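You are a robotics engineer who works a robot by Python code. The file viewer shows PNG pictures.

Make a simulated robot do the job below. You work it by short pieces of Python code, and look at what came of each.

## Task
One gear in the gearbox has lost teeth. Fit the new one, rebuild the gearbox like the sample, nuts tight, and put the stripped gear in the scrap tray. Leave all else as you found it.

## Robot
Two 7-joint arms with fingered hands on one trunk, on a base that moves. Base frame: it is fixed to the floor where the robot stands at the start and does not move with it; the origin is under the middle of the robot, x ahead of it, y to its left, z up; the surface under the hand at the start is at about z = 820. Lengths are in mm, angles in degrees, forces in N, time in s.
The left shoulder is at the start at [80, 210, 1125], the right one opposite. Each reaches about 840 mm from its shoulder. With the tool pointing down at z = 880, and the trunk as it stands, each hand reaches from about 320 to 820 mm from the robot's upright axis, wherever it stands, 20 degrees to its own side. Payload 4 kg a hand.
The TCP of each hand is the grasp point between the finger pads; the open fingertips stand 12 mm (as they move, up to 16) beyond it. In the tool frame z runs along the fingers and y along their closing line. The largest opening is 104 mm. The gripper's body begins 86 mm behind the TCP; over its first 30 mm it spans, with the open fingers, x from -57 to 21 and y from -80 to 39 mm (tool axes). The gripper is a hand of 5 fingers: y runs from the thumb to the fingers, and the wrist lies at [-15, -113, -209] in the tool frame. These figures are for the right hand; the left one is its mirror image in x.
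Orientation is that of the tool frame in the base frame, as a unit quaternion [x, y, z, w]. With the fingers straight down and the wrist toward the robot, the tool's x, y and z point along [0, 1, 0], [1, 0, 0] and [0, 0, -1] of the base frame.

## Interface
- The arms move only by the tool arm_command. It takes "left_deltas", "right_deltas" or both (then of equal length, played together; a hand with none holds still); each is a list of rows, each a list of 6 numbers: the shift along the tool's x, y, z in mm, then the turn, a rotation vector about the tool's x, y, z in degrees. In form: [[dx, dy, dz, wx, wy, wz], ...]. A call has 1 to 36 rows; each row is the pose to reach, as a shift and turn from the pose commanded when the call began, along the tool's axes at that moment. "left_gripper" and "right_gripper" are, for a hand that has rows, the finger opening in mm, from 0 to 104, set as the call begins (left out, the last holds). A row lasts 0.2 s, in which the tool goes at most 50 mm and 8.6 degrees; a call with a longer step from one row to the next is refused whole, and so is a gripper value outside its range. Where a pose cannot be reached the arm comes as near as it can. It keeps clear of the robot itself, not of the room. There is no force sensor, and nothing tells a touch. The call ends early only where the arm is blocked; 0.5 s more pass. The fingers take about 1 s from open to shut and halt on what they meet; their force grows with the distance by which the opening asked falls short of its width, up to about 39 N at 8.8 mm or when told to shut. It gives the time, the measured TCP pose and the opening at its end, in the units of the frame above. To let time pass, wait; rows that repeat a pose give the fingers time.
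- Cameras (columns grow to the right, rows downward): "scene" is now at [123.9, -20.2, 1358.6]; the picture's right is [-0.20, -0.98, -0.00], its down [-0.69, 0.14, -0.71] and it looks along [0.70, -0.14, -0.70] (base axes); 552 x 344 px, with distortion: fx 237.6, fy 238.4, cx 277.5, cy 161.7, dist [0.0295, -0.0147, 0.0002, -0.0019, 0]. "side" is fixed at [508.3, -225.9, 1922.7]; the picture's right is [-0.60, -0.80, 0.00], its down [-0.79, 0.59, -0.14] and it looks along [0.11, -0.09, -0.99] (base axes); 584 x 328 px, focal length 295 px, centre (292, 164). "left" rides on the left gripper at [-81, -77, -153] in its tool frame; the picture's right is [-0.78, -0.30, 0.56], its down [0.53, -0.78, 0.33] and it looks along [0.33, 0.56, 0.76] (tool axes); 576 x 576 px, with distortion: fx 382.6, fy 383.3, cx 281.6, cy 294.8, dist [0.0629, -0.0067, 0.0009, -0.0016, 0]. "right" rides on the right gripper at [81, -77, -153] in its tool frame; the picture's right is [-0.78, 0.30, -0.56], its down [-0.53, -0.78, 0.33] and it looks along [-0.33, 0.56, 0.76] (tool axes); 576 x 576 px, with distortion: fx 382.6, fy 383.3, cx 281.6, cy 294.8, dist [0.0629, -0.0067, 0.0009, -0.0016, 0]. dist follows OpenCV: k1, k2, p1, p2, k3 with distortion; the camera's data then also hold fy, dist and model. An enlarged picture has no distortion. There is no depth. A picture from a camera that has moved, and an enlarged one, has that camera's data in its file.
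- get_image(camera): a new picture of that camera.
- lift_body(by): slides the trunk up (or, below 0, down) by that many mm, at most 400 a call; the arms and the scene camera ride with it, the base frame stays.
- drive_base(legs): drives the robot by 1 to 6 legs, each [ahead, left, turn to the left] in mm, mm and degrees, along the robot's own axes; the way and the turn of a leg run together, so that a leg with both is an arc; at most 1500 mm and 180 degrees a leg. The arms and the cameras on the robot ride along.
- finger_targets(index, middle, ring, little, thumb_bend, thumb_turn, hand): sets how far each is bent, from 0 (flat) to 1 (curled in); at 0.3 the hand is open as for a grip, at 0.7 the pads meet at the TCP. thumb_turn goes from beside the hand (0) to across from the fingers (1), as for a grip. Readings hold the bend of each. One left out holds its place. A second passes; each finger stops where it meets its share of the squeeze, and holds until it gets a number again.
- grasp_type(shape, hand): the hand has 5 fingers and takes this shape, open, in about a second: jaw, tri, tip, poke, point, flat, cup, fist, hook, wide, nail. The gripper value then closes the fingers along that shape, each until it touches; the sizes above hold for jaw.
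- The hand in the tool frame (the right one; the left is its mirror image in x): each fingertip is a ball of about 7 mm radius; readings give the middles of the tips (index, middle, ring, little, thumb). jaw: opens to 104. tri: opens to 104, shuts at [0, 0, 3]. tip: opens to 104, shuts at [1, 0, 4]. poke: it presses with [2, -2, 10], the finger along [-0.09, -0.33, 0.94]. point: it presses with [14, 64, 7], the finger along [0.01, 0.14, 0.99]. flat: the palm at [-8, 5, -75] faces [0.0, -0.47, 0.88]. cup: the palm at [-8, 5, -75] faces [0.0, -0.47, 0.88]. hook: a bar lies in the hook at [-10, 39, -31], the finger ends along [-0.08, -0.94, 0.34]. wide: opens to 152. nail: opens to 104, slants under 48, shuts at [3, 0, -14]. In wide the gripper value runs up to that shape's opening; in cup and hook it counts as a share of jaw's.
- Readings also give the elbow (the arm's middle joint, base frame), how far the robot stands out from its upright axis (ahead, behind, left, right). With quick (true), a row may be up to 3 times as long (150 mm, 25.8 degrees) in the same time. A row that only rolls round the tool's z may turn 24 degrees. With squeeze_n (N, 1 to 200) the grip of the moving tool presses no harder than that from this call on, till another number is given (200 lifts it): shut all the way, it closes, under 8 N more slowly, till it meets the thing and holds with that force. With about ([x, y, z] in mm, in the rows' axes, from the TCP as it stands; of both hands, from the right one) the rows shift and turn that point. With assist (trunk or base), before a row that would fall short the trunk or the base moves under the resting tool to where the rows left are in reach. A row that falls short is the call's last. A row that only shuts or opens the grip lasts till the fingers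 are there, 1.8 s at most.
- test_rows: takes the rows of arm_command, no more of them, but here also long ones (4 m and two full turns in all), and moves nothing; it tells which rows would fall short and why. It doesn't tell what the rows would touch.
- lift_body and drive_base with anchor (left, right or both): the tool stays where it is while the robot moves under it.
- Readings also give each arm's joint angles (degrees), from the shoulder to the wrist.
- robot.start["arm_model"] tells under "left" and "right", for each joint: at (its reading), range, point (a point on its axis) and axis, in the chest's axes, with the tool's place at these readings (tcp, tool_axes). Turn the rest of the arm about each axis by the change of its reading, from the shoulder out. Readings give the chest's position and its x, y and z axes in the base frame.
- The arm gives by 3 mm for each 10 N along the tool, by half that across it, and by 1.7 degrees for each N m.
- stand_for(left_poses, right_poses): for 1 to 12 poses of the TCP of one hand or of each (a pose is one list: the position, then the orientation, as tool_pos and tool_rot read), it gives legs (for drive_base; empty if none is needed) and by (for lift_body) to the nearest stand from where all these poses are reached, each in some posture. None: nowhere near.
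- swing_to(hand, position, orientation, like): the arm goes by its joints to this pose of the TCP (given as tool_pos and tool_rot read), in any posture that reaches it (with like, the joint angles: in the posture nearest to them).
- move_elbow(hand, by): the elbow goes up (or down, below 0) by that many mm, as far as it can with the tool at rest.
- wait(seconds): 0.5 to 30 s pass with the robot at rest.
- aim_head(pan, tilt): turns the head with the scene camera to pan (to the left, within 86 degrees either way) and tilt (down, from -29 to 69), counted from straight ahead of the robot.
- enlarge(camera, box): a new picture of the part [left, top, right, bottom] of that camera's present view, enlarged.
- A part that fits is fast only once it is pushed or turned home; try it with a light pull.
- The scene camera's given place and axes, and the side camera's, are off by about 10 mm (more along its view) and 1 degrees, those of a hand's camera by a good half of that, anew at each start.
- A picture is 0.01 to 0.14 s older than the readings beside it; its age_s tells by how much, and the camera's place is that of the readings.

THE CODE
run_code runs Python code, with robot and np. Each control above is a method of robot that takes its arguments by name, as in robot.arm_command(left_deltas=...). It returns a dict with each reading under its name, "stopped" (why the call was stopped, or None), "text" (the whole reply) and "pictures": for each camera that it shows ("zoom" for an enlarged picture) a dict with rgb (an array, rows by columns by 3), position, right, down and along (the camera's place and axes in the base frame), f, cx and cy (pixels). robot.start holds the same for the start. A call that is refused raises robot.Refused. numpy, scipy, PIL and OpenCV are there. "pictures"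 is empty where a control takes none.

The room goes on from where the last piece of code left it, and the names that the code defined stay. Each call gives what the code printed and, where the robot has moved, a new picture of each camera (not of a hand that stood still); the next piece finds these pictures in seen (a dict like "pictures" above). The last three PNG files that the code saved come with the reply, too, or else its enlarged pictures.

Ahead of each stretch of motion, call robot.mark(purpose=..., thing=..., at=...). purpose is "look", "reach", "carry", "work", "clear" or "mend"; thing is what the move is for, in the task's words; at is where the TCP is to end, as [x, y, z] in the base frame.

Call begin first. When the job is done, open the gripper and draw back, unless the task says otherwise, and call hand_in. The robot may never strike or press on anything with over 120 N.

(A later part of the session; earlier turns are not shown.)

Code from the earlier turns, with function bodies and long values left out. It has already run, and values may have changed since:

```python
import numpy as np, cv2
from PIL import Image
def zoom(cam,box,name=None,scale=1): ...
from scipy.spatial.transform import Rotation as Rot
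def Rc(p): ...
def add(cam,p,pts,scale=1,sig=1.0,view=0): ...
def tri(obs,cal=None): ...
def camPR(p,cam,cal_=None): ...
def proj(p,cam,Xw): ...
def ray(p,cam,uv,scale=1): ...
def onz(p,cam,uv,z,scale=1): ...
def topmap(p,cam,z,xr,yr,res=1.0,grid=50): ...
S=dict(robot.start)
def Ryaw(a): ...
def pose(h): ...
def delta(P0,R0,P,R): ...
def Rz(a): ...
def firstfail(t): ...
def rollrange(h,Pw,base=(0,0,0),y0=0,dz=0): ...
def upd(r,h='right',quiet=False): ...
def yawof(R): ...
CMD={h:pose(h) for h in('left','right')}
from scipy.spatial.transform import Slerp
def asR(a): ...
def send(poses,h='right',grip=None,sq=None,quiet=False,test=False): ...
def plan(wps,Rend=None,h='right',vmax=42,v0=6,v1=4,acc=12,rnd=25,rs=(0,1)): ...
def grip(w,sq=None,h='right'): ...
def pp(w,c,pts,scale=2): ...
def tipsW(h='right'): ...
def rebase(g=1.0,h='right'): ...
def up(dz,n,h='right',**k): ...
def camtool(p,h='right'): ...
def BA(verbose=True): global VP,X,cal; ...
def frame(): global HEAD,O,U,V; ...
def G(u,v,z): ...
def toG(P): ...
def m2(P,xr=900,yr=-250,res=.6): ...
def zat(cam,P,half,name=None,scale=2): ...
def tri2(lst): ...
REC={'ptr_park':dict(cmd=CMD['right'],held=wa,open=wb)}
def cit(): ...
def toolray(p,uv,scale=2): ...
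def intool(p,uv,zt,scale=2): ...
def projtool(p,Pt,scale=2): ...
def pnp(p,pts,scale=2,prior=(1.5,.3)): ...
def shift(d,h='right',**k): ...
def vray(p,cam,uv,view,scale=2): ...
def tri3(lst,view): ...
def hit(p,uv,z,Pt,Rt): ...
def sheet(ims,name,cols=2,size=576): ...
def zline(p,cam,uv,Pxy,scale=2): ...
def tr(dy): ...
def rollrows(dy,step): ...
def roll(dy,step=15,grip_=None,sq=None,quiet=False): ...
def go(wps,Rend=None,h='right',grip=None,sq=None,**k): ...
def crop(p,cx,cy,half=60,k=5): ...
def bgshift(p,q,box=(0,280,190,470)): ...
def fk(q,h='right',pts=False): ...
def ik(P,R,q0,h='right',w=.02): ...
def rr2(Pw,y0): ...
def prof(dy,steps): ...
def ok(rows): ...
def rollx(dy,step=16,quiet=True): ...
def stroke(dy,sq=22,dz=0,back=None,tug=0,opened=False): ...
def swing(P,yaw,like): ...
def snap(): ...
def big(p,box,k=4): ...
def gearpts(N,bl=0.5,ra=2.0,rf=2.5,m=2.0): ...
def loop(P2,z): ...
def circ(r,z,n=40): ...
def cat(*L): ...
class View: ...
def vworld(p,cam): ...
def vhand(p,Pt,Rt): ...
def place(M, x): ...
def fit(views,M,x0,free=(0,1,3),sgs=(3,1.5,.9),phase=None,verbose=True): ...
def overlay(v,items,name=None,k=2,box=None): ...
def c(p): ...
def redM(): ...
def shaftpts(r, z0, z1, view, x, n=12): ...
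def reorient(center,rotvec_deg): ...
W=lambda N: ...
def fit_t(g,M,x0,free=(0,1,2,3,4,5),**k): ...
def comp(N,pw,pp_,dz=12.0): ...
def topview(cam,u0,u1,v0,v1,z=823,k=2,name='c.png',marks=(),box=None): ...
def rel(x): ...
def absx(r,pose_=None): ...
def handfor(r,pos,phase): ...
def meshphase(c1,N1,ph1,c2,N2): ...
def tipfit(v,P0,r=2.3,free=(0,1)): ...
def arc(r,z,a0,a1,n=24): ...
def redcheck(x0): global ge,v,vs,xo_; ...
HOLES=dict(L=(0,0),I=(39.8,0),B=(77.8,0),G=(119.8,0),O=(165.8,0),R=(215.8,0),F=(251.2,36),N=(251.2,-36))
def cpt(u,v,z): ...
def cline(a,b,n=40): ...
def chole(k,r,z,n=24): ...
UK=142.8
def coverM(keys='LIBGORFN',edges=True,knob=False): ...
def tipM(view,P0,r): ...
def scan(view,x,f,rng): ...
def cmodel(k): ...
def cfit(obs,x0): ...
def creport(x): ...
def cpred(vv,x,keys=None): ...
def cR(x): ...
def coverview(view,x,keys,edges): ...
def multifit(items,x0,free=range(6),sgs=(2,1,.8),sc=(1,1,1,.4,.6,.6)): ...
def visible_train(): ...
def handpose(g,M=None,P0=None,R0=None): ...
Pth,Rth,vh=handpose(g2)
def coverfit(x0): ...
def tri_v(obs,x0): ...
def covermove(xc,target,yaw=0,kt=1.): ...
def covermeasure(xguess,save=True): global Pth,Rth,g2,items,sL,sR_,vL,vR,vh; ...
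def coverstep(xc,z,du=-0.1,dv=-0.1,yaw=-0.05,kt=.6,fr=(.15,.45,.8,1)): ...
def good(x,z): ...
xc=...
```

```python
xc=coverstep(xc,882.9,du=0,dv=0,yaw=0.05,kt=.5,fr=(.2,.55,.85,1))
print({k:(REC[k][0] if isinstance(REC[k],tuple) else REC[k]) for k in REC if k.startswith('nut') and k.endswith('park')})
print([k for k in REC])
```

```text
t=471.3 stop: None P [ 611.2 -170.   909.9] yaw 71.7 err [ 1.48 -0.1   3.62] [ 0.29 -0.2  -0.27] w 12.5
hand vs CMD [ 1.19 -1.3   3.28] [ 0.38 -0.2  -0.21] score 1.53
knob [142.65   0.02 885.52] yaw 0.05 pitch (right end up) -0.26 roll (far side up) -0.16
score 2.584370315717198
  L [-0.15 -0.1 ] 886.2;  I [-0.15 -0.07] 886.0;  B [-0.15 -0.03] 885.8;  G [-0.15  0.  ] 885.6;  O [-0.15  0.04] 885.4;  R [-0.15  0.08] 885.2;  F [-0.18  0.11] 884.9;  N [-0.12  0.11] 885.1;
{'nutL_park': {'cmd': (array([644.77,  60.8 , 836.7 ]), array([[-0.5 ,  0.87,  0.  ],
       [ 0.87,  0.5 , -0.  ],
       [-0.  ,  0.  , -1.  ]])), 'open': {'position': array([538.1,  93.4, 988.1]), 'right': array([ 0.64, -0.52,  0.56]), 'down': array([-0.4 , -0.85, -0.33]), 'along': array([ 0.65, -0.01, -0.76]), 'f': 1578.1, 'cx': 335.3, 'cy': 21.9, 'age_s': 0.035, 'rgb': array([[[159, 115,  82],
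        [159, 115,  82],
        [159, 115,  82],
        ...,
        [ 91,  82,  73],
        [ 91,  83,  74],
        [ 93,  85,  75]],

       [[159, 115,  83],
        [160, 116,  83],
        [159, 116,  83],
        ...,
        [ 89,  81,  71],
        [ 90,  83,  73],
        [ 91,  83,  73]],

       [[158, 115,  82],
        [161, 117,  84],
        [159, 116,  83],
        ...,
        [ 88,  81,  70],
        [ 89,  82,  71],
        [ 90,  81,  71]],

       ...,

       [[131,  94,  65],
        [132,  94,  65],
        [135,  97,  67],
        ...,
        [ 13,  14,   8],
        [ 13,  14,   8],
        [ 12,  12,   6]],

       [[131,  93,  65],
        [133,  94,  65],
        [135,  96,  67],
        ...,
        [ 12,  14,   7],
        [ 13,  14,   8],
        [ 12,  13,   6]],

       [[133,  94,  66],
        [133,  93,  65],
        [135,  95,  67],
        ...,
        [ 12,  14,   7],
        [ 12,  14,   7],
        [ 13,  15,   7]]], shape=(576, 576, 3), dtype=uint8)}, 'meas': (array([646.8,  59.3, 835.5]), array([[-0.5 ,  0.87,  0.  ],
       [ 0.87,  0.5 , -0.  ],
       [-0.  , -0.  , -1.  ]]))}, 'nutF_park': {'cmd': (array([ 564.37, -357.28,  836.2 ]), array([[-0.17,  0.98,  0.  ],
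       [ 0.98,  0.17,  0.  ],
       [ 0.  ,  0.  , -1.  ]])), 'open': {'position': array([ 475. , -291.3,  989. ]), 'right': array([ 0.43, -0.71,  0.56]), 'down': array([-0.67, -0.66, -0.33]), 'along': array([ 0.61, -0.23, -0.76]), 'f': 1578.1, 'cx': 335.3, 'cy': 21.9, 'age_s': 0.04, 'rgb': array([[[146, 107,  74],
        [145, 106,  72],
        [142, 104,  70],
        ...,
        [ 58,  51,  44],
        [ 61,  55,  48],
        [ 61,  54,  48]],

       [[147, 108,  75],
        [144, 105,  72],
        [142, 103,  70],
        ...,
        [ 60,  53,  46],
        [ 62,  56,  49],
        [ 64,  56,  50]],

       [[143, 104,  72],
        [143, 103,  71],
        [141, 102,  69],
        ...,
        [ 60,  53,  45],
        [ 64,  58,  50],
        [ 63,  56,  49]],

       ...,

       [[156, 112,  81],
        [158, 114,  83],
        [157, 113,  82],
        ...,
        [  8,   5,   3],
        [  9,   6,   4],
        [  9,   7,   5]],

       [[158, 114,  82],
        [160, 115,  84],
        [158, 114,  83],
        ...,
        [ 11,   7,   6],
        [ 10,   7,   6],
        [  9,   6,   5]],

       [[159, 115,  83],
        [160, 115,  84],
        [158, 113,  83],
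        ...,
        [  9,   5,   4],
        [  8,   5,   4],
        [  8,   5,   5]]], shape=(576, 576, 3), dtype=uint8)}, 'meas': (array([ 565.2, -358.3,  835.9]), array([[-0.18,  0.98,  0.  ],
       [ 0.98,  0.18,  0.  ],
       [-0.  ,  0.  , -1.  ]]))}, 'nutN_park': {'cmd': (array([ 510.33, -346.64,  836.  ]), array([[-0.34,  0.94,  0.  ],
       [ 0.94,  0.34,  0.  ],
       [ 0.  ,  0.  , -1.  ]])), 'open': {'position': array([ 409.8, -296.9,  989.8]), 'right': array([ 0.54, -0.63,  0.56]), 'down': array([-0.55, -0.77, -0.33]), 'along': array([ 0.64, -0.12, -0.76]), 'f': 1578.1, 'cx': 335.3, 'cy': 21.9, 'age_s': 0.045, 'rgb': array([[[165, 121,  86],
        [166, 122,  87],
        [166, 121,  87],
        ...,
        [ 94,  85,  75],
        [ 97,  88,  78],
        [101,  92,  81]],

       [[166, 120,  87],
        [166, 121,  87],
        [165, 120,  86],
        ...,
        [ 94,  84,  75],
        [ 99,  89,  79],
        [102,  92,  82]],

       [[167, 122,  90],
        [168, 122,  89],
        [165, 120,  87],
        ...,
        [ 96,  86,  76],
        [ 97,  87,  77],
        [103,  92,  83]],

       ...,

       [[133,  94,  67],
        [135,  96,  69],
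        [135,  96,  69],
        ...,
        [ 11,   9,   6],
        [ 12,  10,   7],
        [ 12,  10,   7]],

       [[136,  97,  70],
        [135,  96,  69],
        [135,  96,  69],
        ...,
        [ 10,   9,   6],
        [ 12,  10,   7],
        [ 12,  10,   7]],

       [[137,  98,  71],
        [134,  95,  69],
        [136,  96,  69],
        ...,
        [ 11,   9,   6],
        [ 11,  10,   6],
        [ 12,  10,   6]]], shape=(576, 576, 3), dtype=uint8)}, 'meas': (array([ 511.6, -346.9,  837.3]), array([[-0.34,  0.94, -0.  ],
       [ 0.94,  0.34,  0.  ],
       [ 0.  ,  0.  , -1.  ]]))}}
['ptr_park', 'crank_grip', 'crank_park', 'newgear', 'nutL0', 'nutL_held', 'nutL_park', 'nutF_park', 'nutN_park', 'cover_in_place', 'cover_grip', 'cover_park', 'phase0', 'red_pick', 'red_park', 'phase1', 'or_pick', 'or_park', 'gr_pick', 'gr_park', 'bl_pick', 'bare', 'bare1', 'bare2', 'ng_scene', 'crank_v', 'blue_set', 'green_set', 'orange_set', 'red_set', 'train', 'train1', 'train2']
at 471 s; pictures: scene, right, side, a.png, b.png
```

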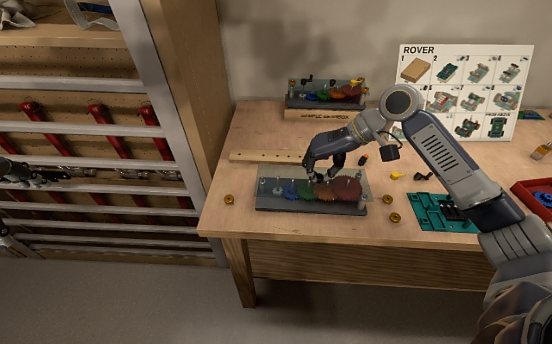

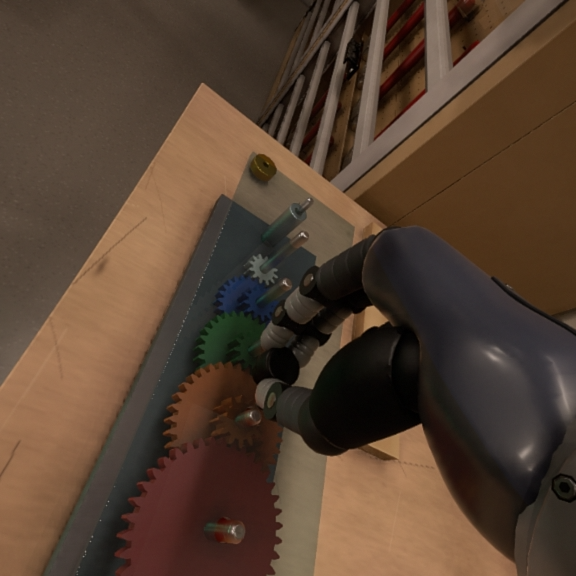

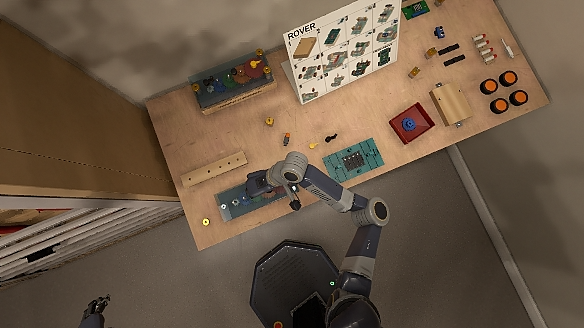

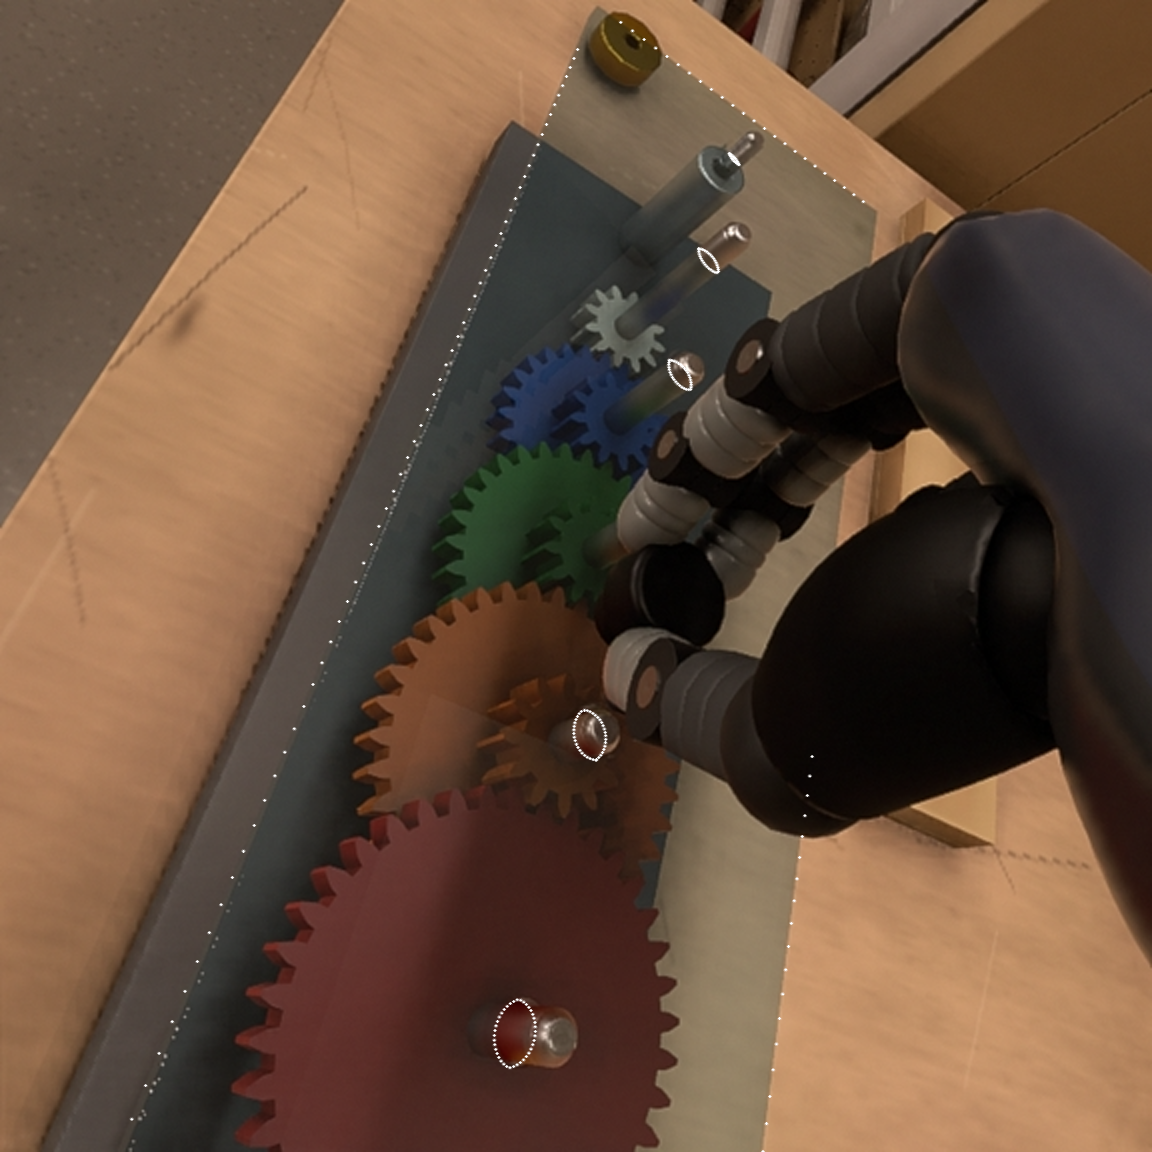

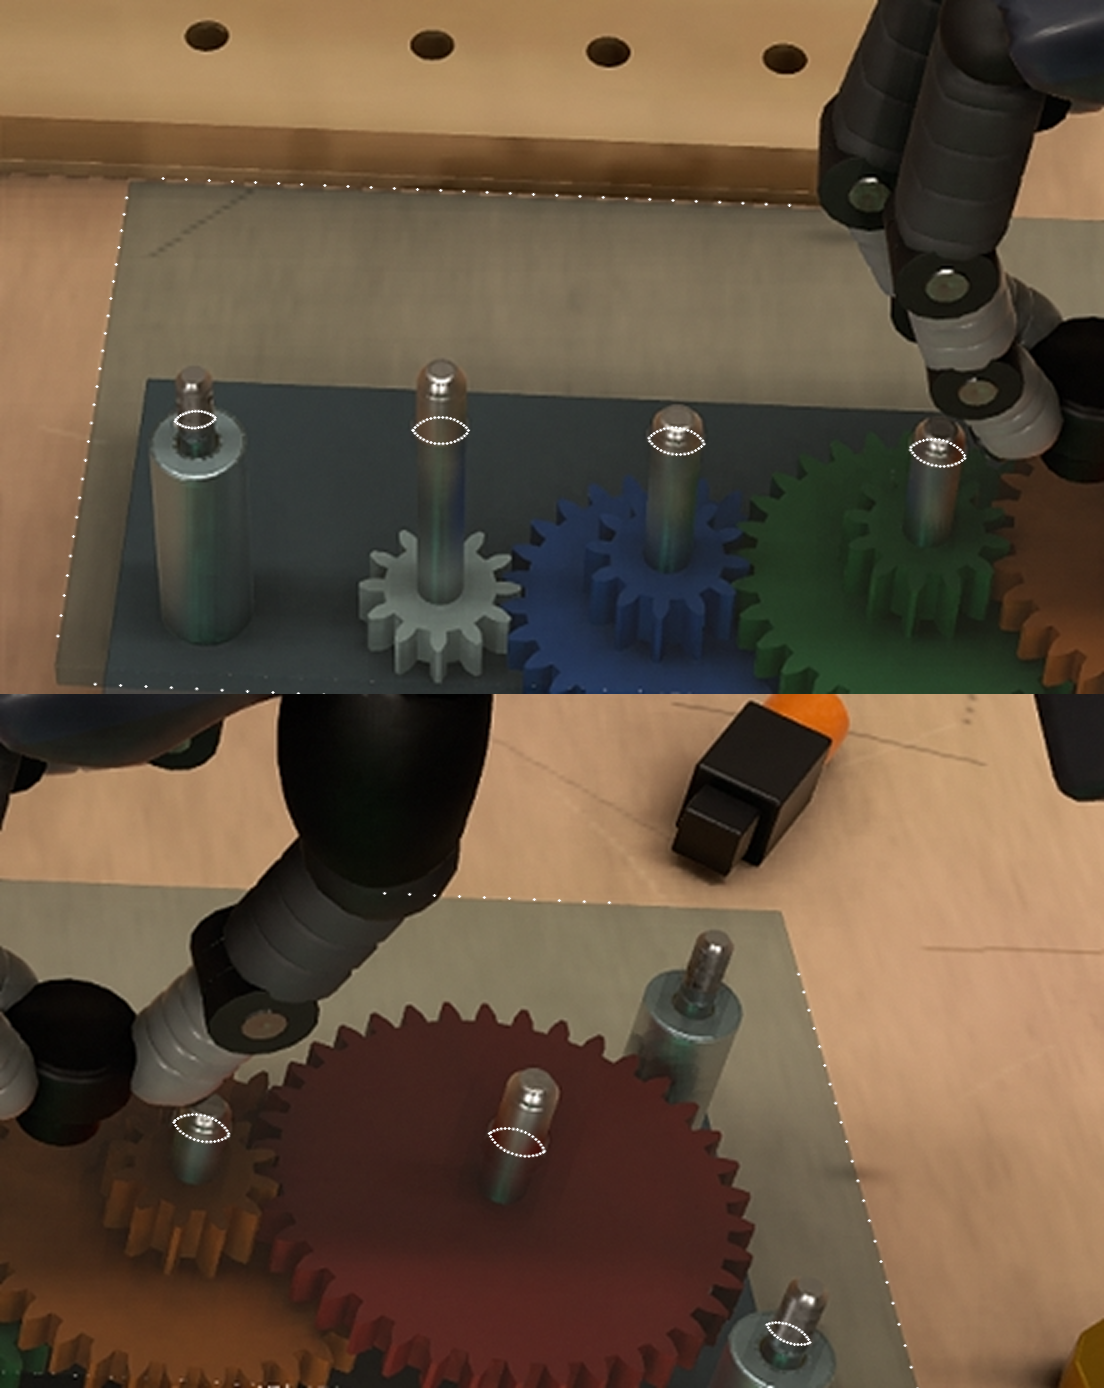

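```python
def desc(o,d=0):
    if isinstance(o,dict): return 'pic' if 'rgb' in o else {k:desc(v) for k,v in o.items()}
    if isinstance(o,(tuple,list)): return [desc(v) for v in o]
    return np.round(o,1).tolist() if isinstance(o,np.ndarray) and o.size<7 else type(o).__name__
for k in('cover_in_place','cover_grip','cover_park','crank_grip','crank_park','ptr_park','nutL0','nutL_held'): print(k,desc(REC[k]))
print([S['right_fingertips'][i] for i in range(5)],tipsW())
a=zoom('scene',[298,165,342,193],'a.png',2)
b=zoom('right',[215,340,335,460],'b.png',2)
```

```text
cover_in_place {'scene': 'pic', 'right': 'pic'}
cover_grip {'cmd': [[611.3, -170.1, 905.2], 'ndarray'], 'meas': [[613.8, -170.9, 905.2], 'ndarray'], 'tips': [['float', 'float', 'float'], ['float', 'float', 'float'], ['float', 'float', 'float'], ['float', 'float', 'float'], ['float', 'float', 'float']], 'nb': 'pic', 'tl': 'pic', 'ml': 'pic', 'br': 'pic', 'sc': 'pic'}
cover_park {'cmd': [[761.4, -162.3, 860.3], 'ndarray'], 'nb': 'pic'}
crank_grip {'cmd': [[639.3, -73.2, 906.0], 'ndarray'], 'open': 'pic', 'held': 'pic'}
crank_park {'cmd': [[624.4, -481.4, 834.3], 'ndarray'], 'held': 'pic', 'open': 'pic'}
ptr_park {'cmd': [[640.6, -417.9, 835.9], 'ndarray'], 'held': 'pic', 'open': 'pic'}
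nutL0 pic
nutL_held {'cmd': [[646.8, -32.6, 907.6], 'ndarray'], 'held': 'pic'}
[[8.1, 10.5, 3.9], [-10.3, 11.4, 3.0], [-25.5, -4.3, -66.3], [-37.0, -4.9, -71.1], [-0.2, -15.6, 2.2]] {'idx': array([ 606.84, -157.27,  906.73]), 'mid': array([ 624.59, -162.25,  907.5 ]), 'thb': array([ 606.52, -184.71,  906.75])}
at 471 s; pictures: a.png, b.png
```

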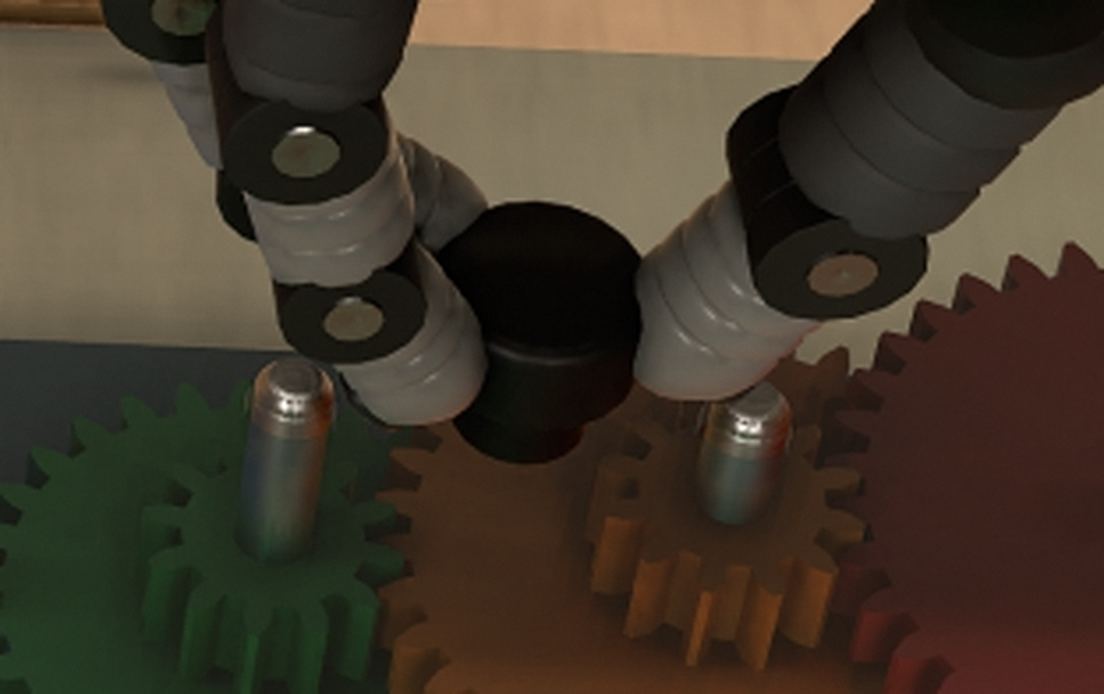

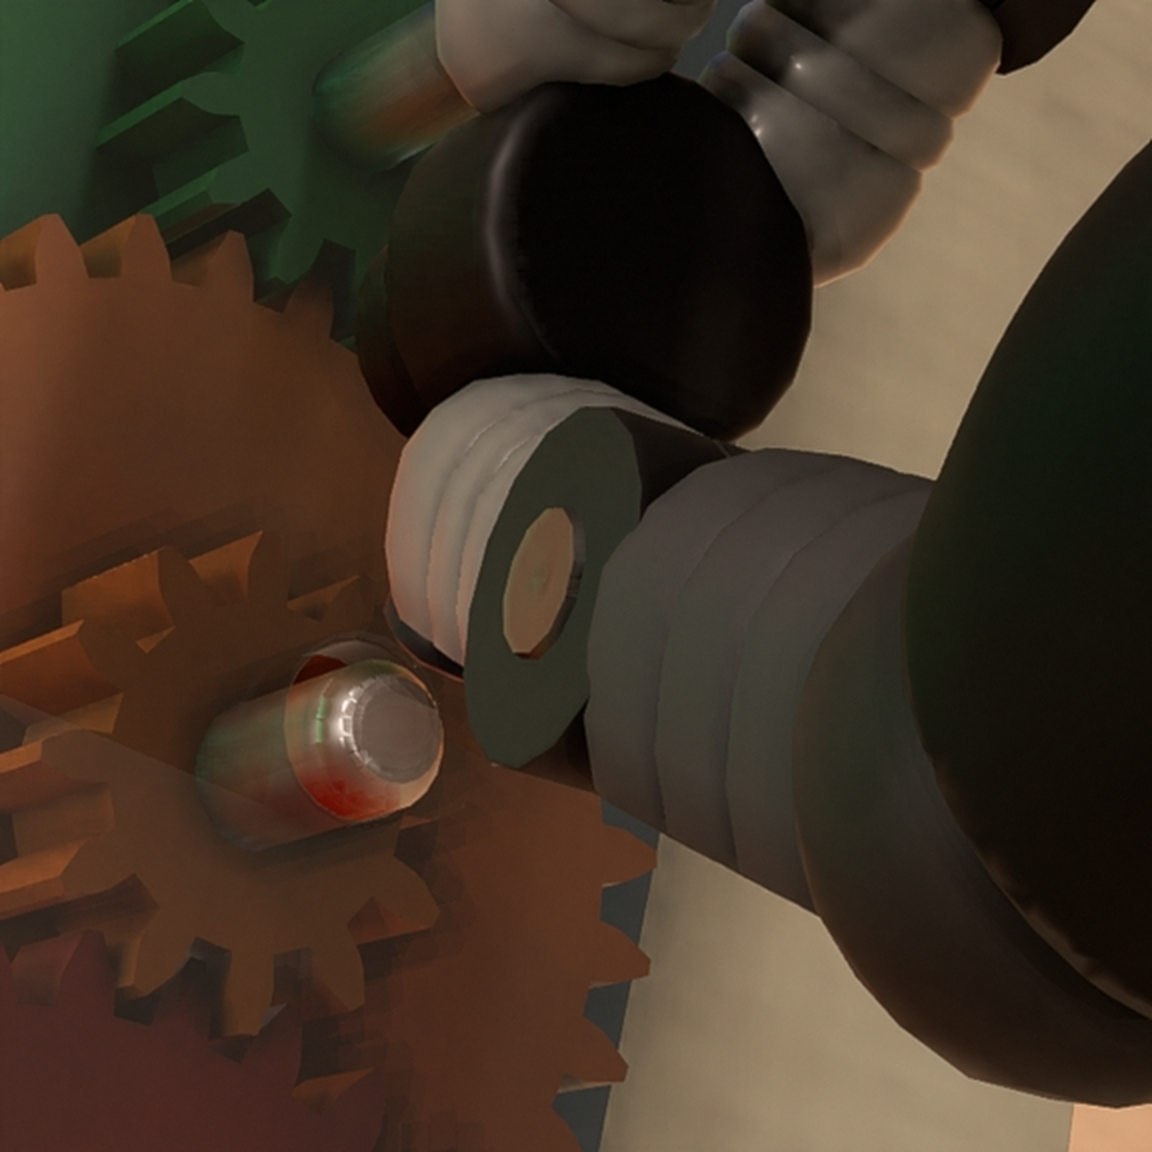

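```python
p0=REC['cover_in_place']['scene'];print({k:v for k,v in p0.items() if k!='rgb'})
v0=vworld(p0,'scene')
x0=np.r_[G(UK,0,883),0,0,0]
M0=coverview(v0,x0,'',[('N',-14,265),('F',-14,265),('L',-50,50),('R',-50,50)])
for z in(882,883,884,885,886):
    x0[2]=z;y,s=multifit([(v0,M0,1)],x0,free=(0,1,3));print(z,toG(y[:3]),y[3],s)
overlay(v0,[place(M0,np.r_[G(UK,0,883),0,0,0])[0]],'a.png')
now=zoom('scene',[250,150,385,234]);vnow=vworld(now,'scene')
overlay(vnow,[place(M0,np.r_[G(UK,0,883),0,0,0])[0]],'b.png')
z1=zoom('scene',[250,170,280,189]);z2=zoom('scene',[348,185,378,204]);z3=zoom('scene',[345,165,375,184]);z4=zoom('right',[270,180,330,240])
sheet([z1,z2,z3,z4],'c.png',2,640)
```

```text
{'position': array([ 239.8,   12. , 1349. ]), 'right': array([-0.2 , -0.98,  0.  ]), 'down': array([-0.69,  0.14, -0.71]), 'along': array([ 0.7 , -0.14, -0.7 ]), 'f': 1051.4, 'cx': 121.5, 'cy': 48.6, 'age_s': 0.034}
882 [142.74   0.88 882.  ] 0.07251414469390022 1.7936719250946753
883 [142.58   0.01 883.  ] 0.07424117750808183 1.722843199438428
884 [142.42  -0.8  884.  ] 0.08623046840830405 1.5450220125288172
885 [141.61  -1.01 885.  ] -0.4423994519088955 1.3707846818711742
886 [140.99  -1.92 886.  ] -0.31862808106433554 1.3625428978071892
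at 471 s; pictures: a.png, b.png, c.png
```

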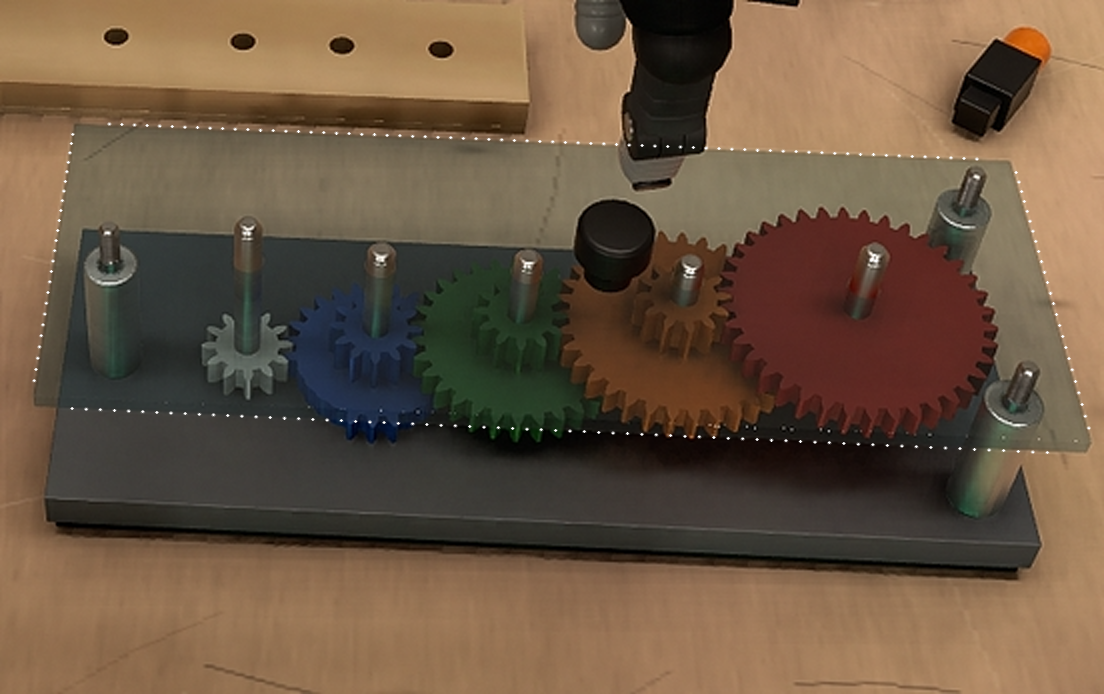

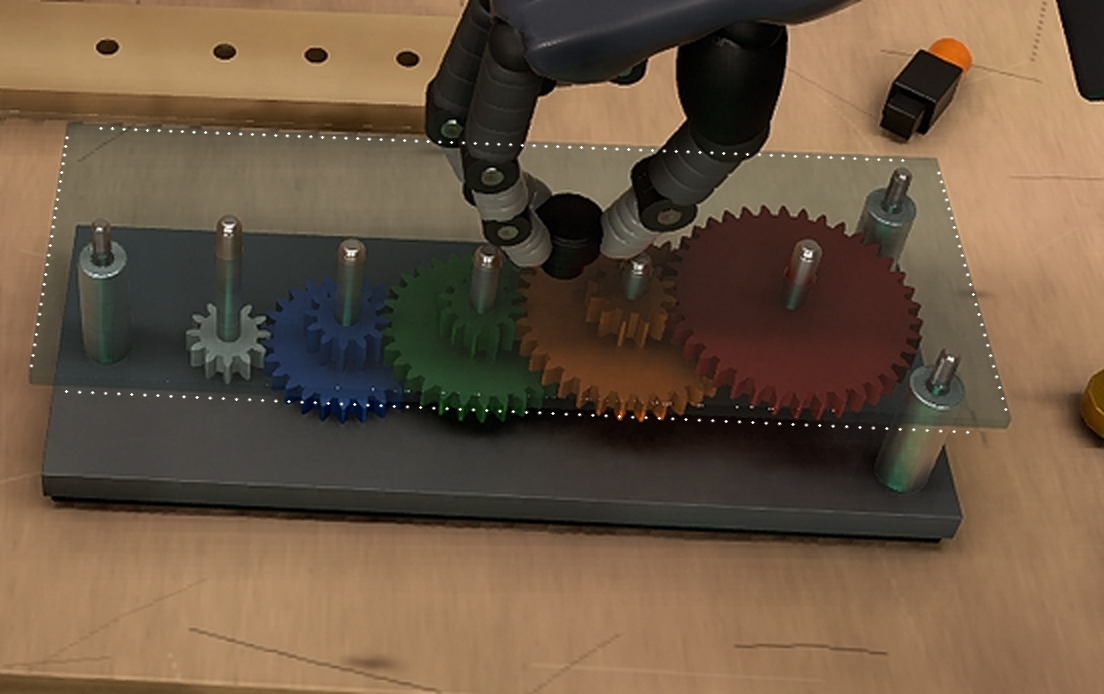

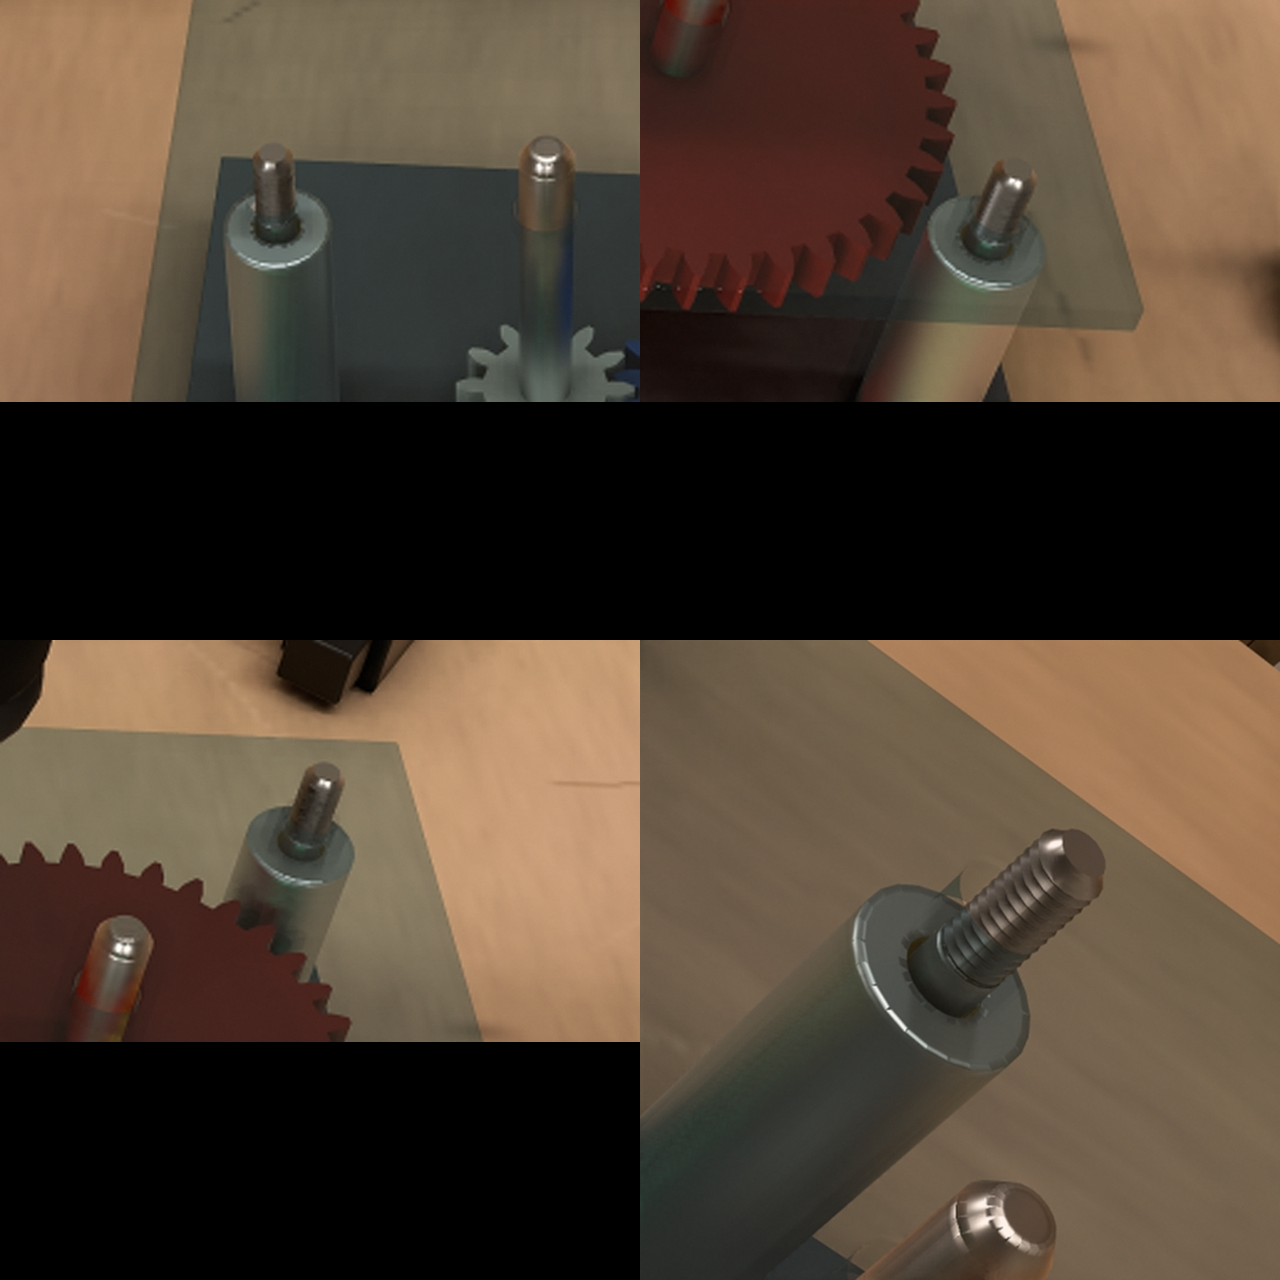

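```python
z4=zoom('right',[280,192,320,232])
v4=vhand(z4,Pth,Rth)
hole=lambda k,r,z:place(chole(k,r,z,60),xc)[0]
ring=lambda k,r,z:circ(r,0,60)[0]+G(*HOLES[k],z)
# locate the post itself in this zoom, then draw collar and hole
pm=cat(circ(8,0,60));xp=fit([v4],pm,np.r_[G(0,0,882.7),0,0,0],free=(0,1),sgs=(6,3,1.5))
for r in(7.6,7.8,8,8.2): y=fit([v4],circ(r,0,60),xp,free=(0,1),sgs=(2,1),verbose=False);print(r,toG(y[:3]),v4.score(*place(circ(r,0,60),y),1))
Image.fromarray(z4['rgb']).resize((1152,1152),Image.BICUBIC).save('a.png')
overlay(v4,[place(pm,xp)[0],ring('L',3.5,886)+[*(xp[:2]-G(0,0,0)[:2]),0],hole('L',4,0),hole('L',4,5)],'b.png')
full=robot.get_image(camera='right')['pictures']['right']
print({k:(vhand(full,Pth,Rth).proj(G(*HOLES[k],886)[None])[0]) for k in 'FN'})
pp(z4,'right',{'c':G(0,0,886),'u':G(2,0,886),'v':G(0,2,886)})
```

```text
fit G [ -0.78   0.43 882.7 ] phase 0.00 tilt [0. 0.] score 1.865
7.6 [ -0.72   0.83 882.7 ] 1.5806370297285097
7.8 [ -0.7    0.64 882.7 ] 1.4439769537741844
8 [ -0.81   0.44 882.7 ] 1.651374009034062
8.2 [ -1.1    0.35 882.7 ] 1.1264026963746219
{'F': array([269.03, 637.17]), 'N': array([109.25, 610.04])}
right {'c': [585.0, 532.0], 'u': [573.0, 581.0], 'v': [643.0, 572.0]}
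at 471 s; pictures: a.png, b.png
```

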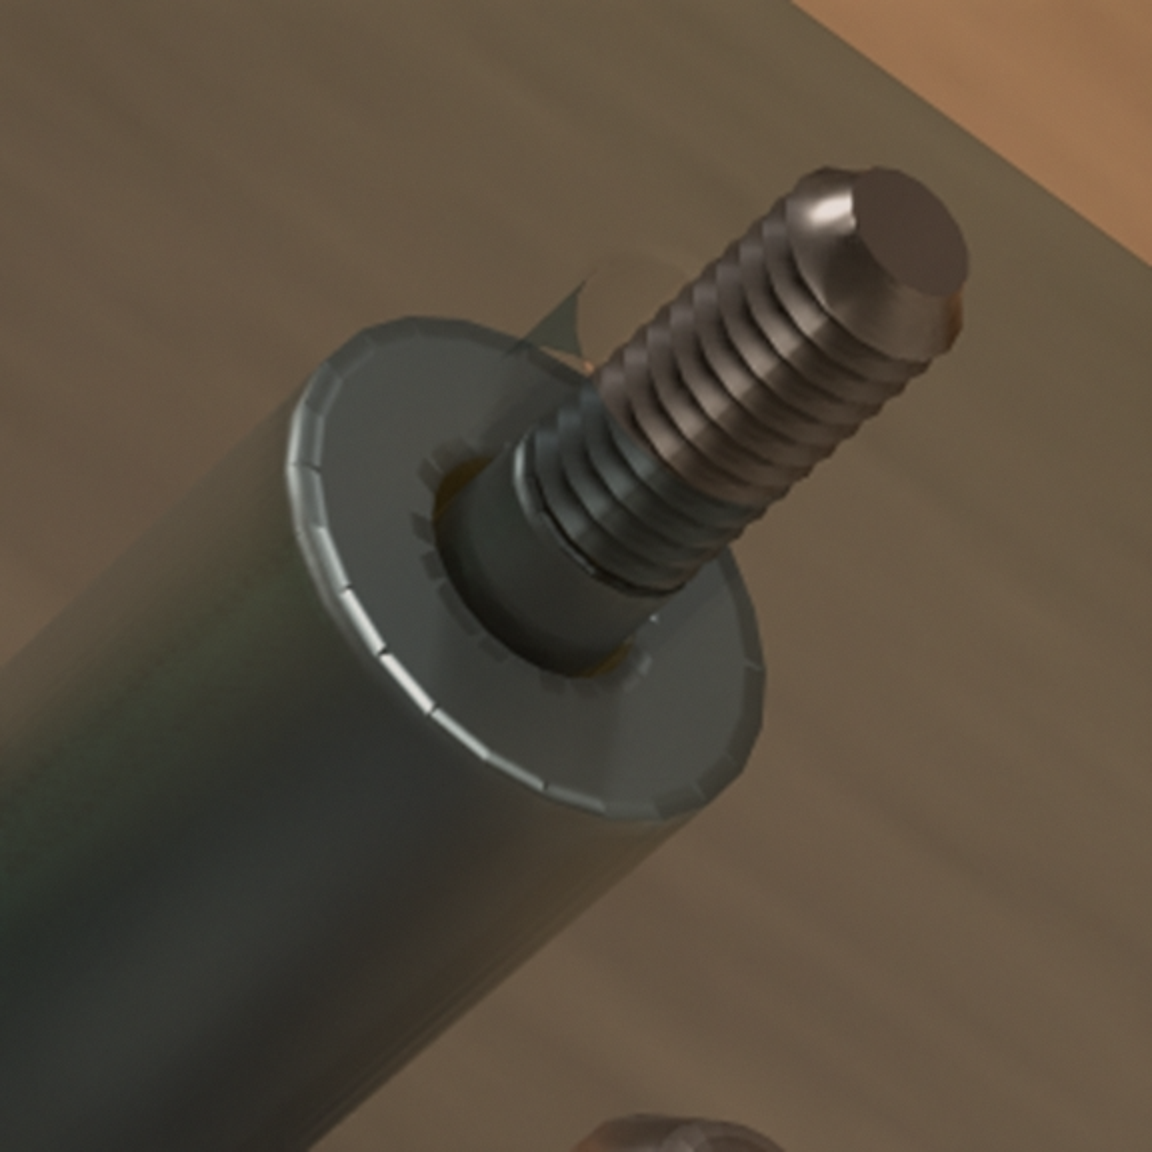

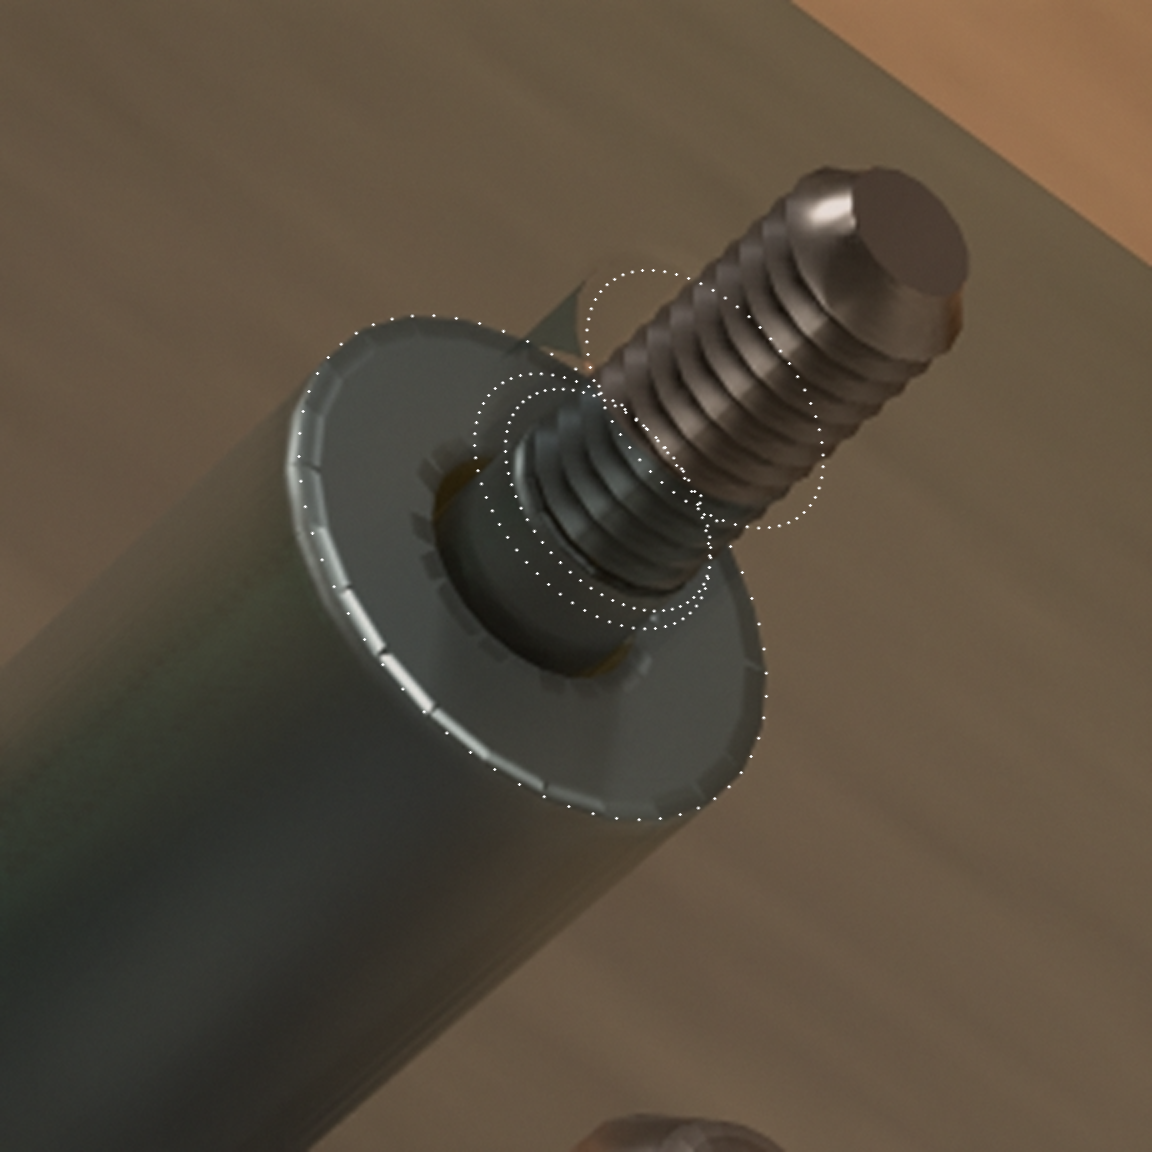

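```python
def enh(p,k=3,lo=None):
    im=p['rgb'].astype(np.float32);bl=cv2.GaussianBlur(im,(0,0),12);sm=cv2.GaussianBlur(im,(0,0),1.0)
    return np.clip(128+(sm-bl)*k,0,255).astype(np.uint8)
out=[]
for k in 'LFN':
    z=zat('scene',G(*HOLES[k],890),5);vz=vworld(z,'scene')
    u0=vz.proj(G(*HOLES[k],890)[None])[0].astype(int);box=[u0[0]-80,u0[1]-70,u0[0]+80,u0[1]+70]
    vz.p=dict(z,rgb=enh(z,4))
    a=cv2.resize(vz.p['rgb'][box[1]:box[3],box[0]:box[2]],None,fx=4,fy=4,interpolation=cv2.INTER_CUBIC)
    b=overlay(vz,[hole(k,4,5)[::2],ring(k,8,882.7)[::2]],k=4,box=[4*t for t in box]);out+=[a,b]
sheet(out,'a.png',2,560)
```

```text
at 471 s; pictures: a.png
```

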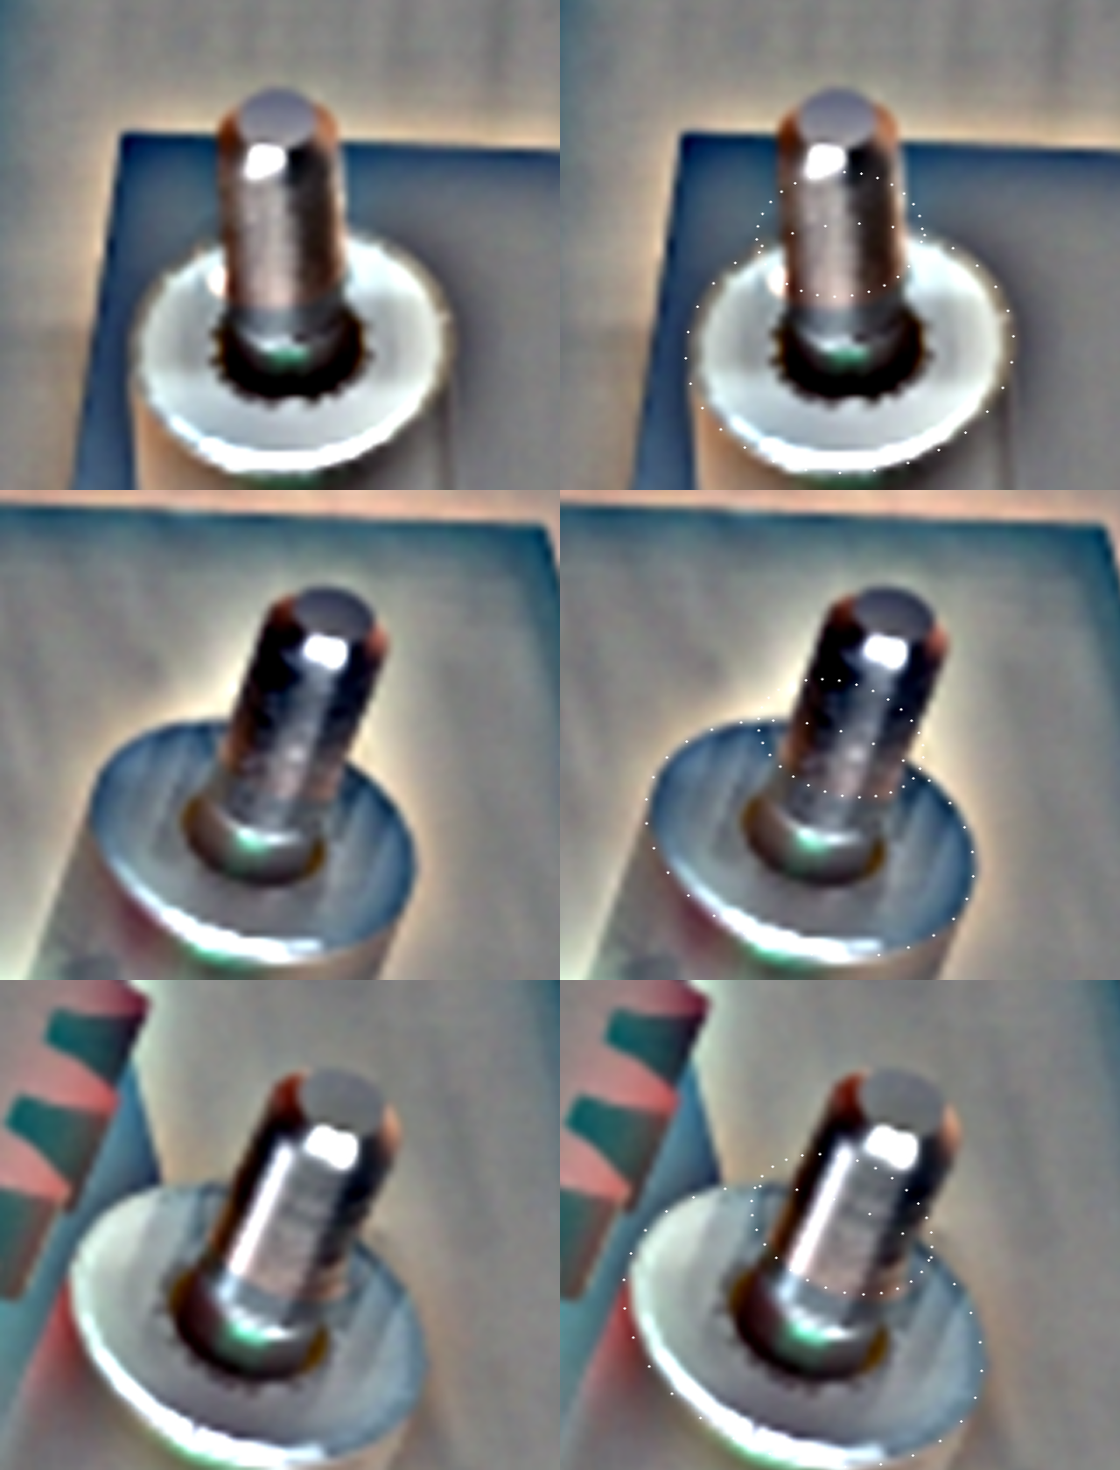

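```python
P,R=CMD['right']
robot.mark(purpose='mend',thing='cover',at=[float(x) for x in P+0.75*V])
send([(P+[0,0,2.3],R),(P+[0,0,2.6]+0.7*V+0.1*U,R),(P+[0,0,1.2]+0.8*V+0.1*U,R),(P+0.8*V+0.1*U,R)])
xc=covermeasure(np.r_[G(UK,0,884),0,0,0],save=False)
z4=zoom('right',[280,190,320,230],'a.png',1)
now=zoom('scene',[250,150,385,234]);vnow=vworld(now,'scene')
overlay(vnow,[place(M0,np.r_[G(UK,0,883),0,0,0])[0]],'b.png')
```

```text
t=472.4 stop: None P [ 611.6 -170.7  908. ] yaw 71.8 err [ 1.13 -0.5   1.72] [ 0.22  0.05 -0.15] w 12.5
hand vs CMD [ 1.3  -1.22  0.45] [ 0.25 -0.17 -0.15] score 1.49
knob [142.58   0.43 882.9 ] yaw 0.02 pitch (right end up) -0.19 roll (far side up) -0.29
score 2.6231421790403724
  L [-0.22  0.38] 883.4;  I [-0.22  0.39] 883.2;  B [-0.22  0.41] 883.1;  G [-0.22  0.43] 883.0;  O [-0.22  0.44] 882.8;  R [-0.22  0.46] 882.7;  F [-0.23  0.48] 882.3;  N [-0.2   0.48] 882.7;
at 472 s; pictures: scene, side, a.png, b.png
```

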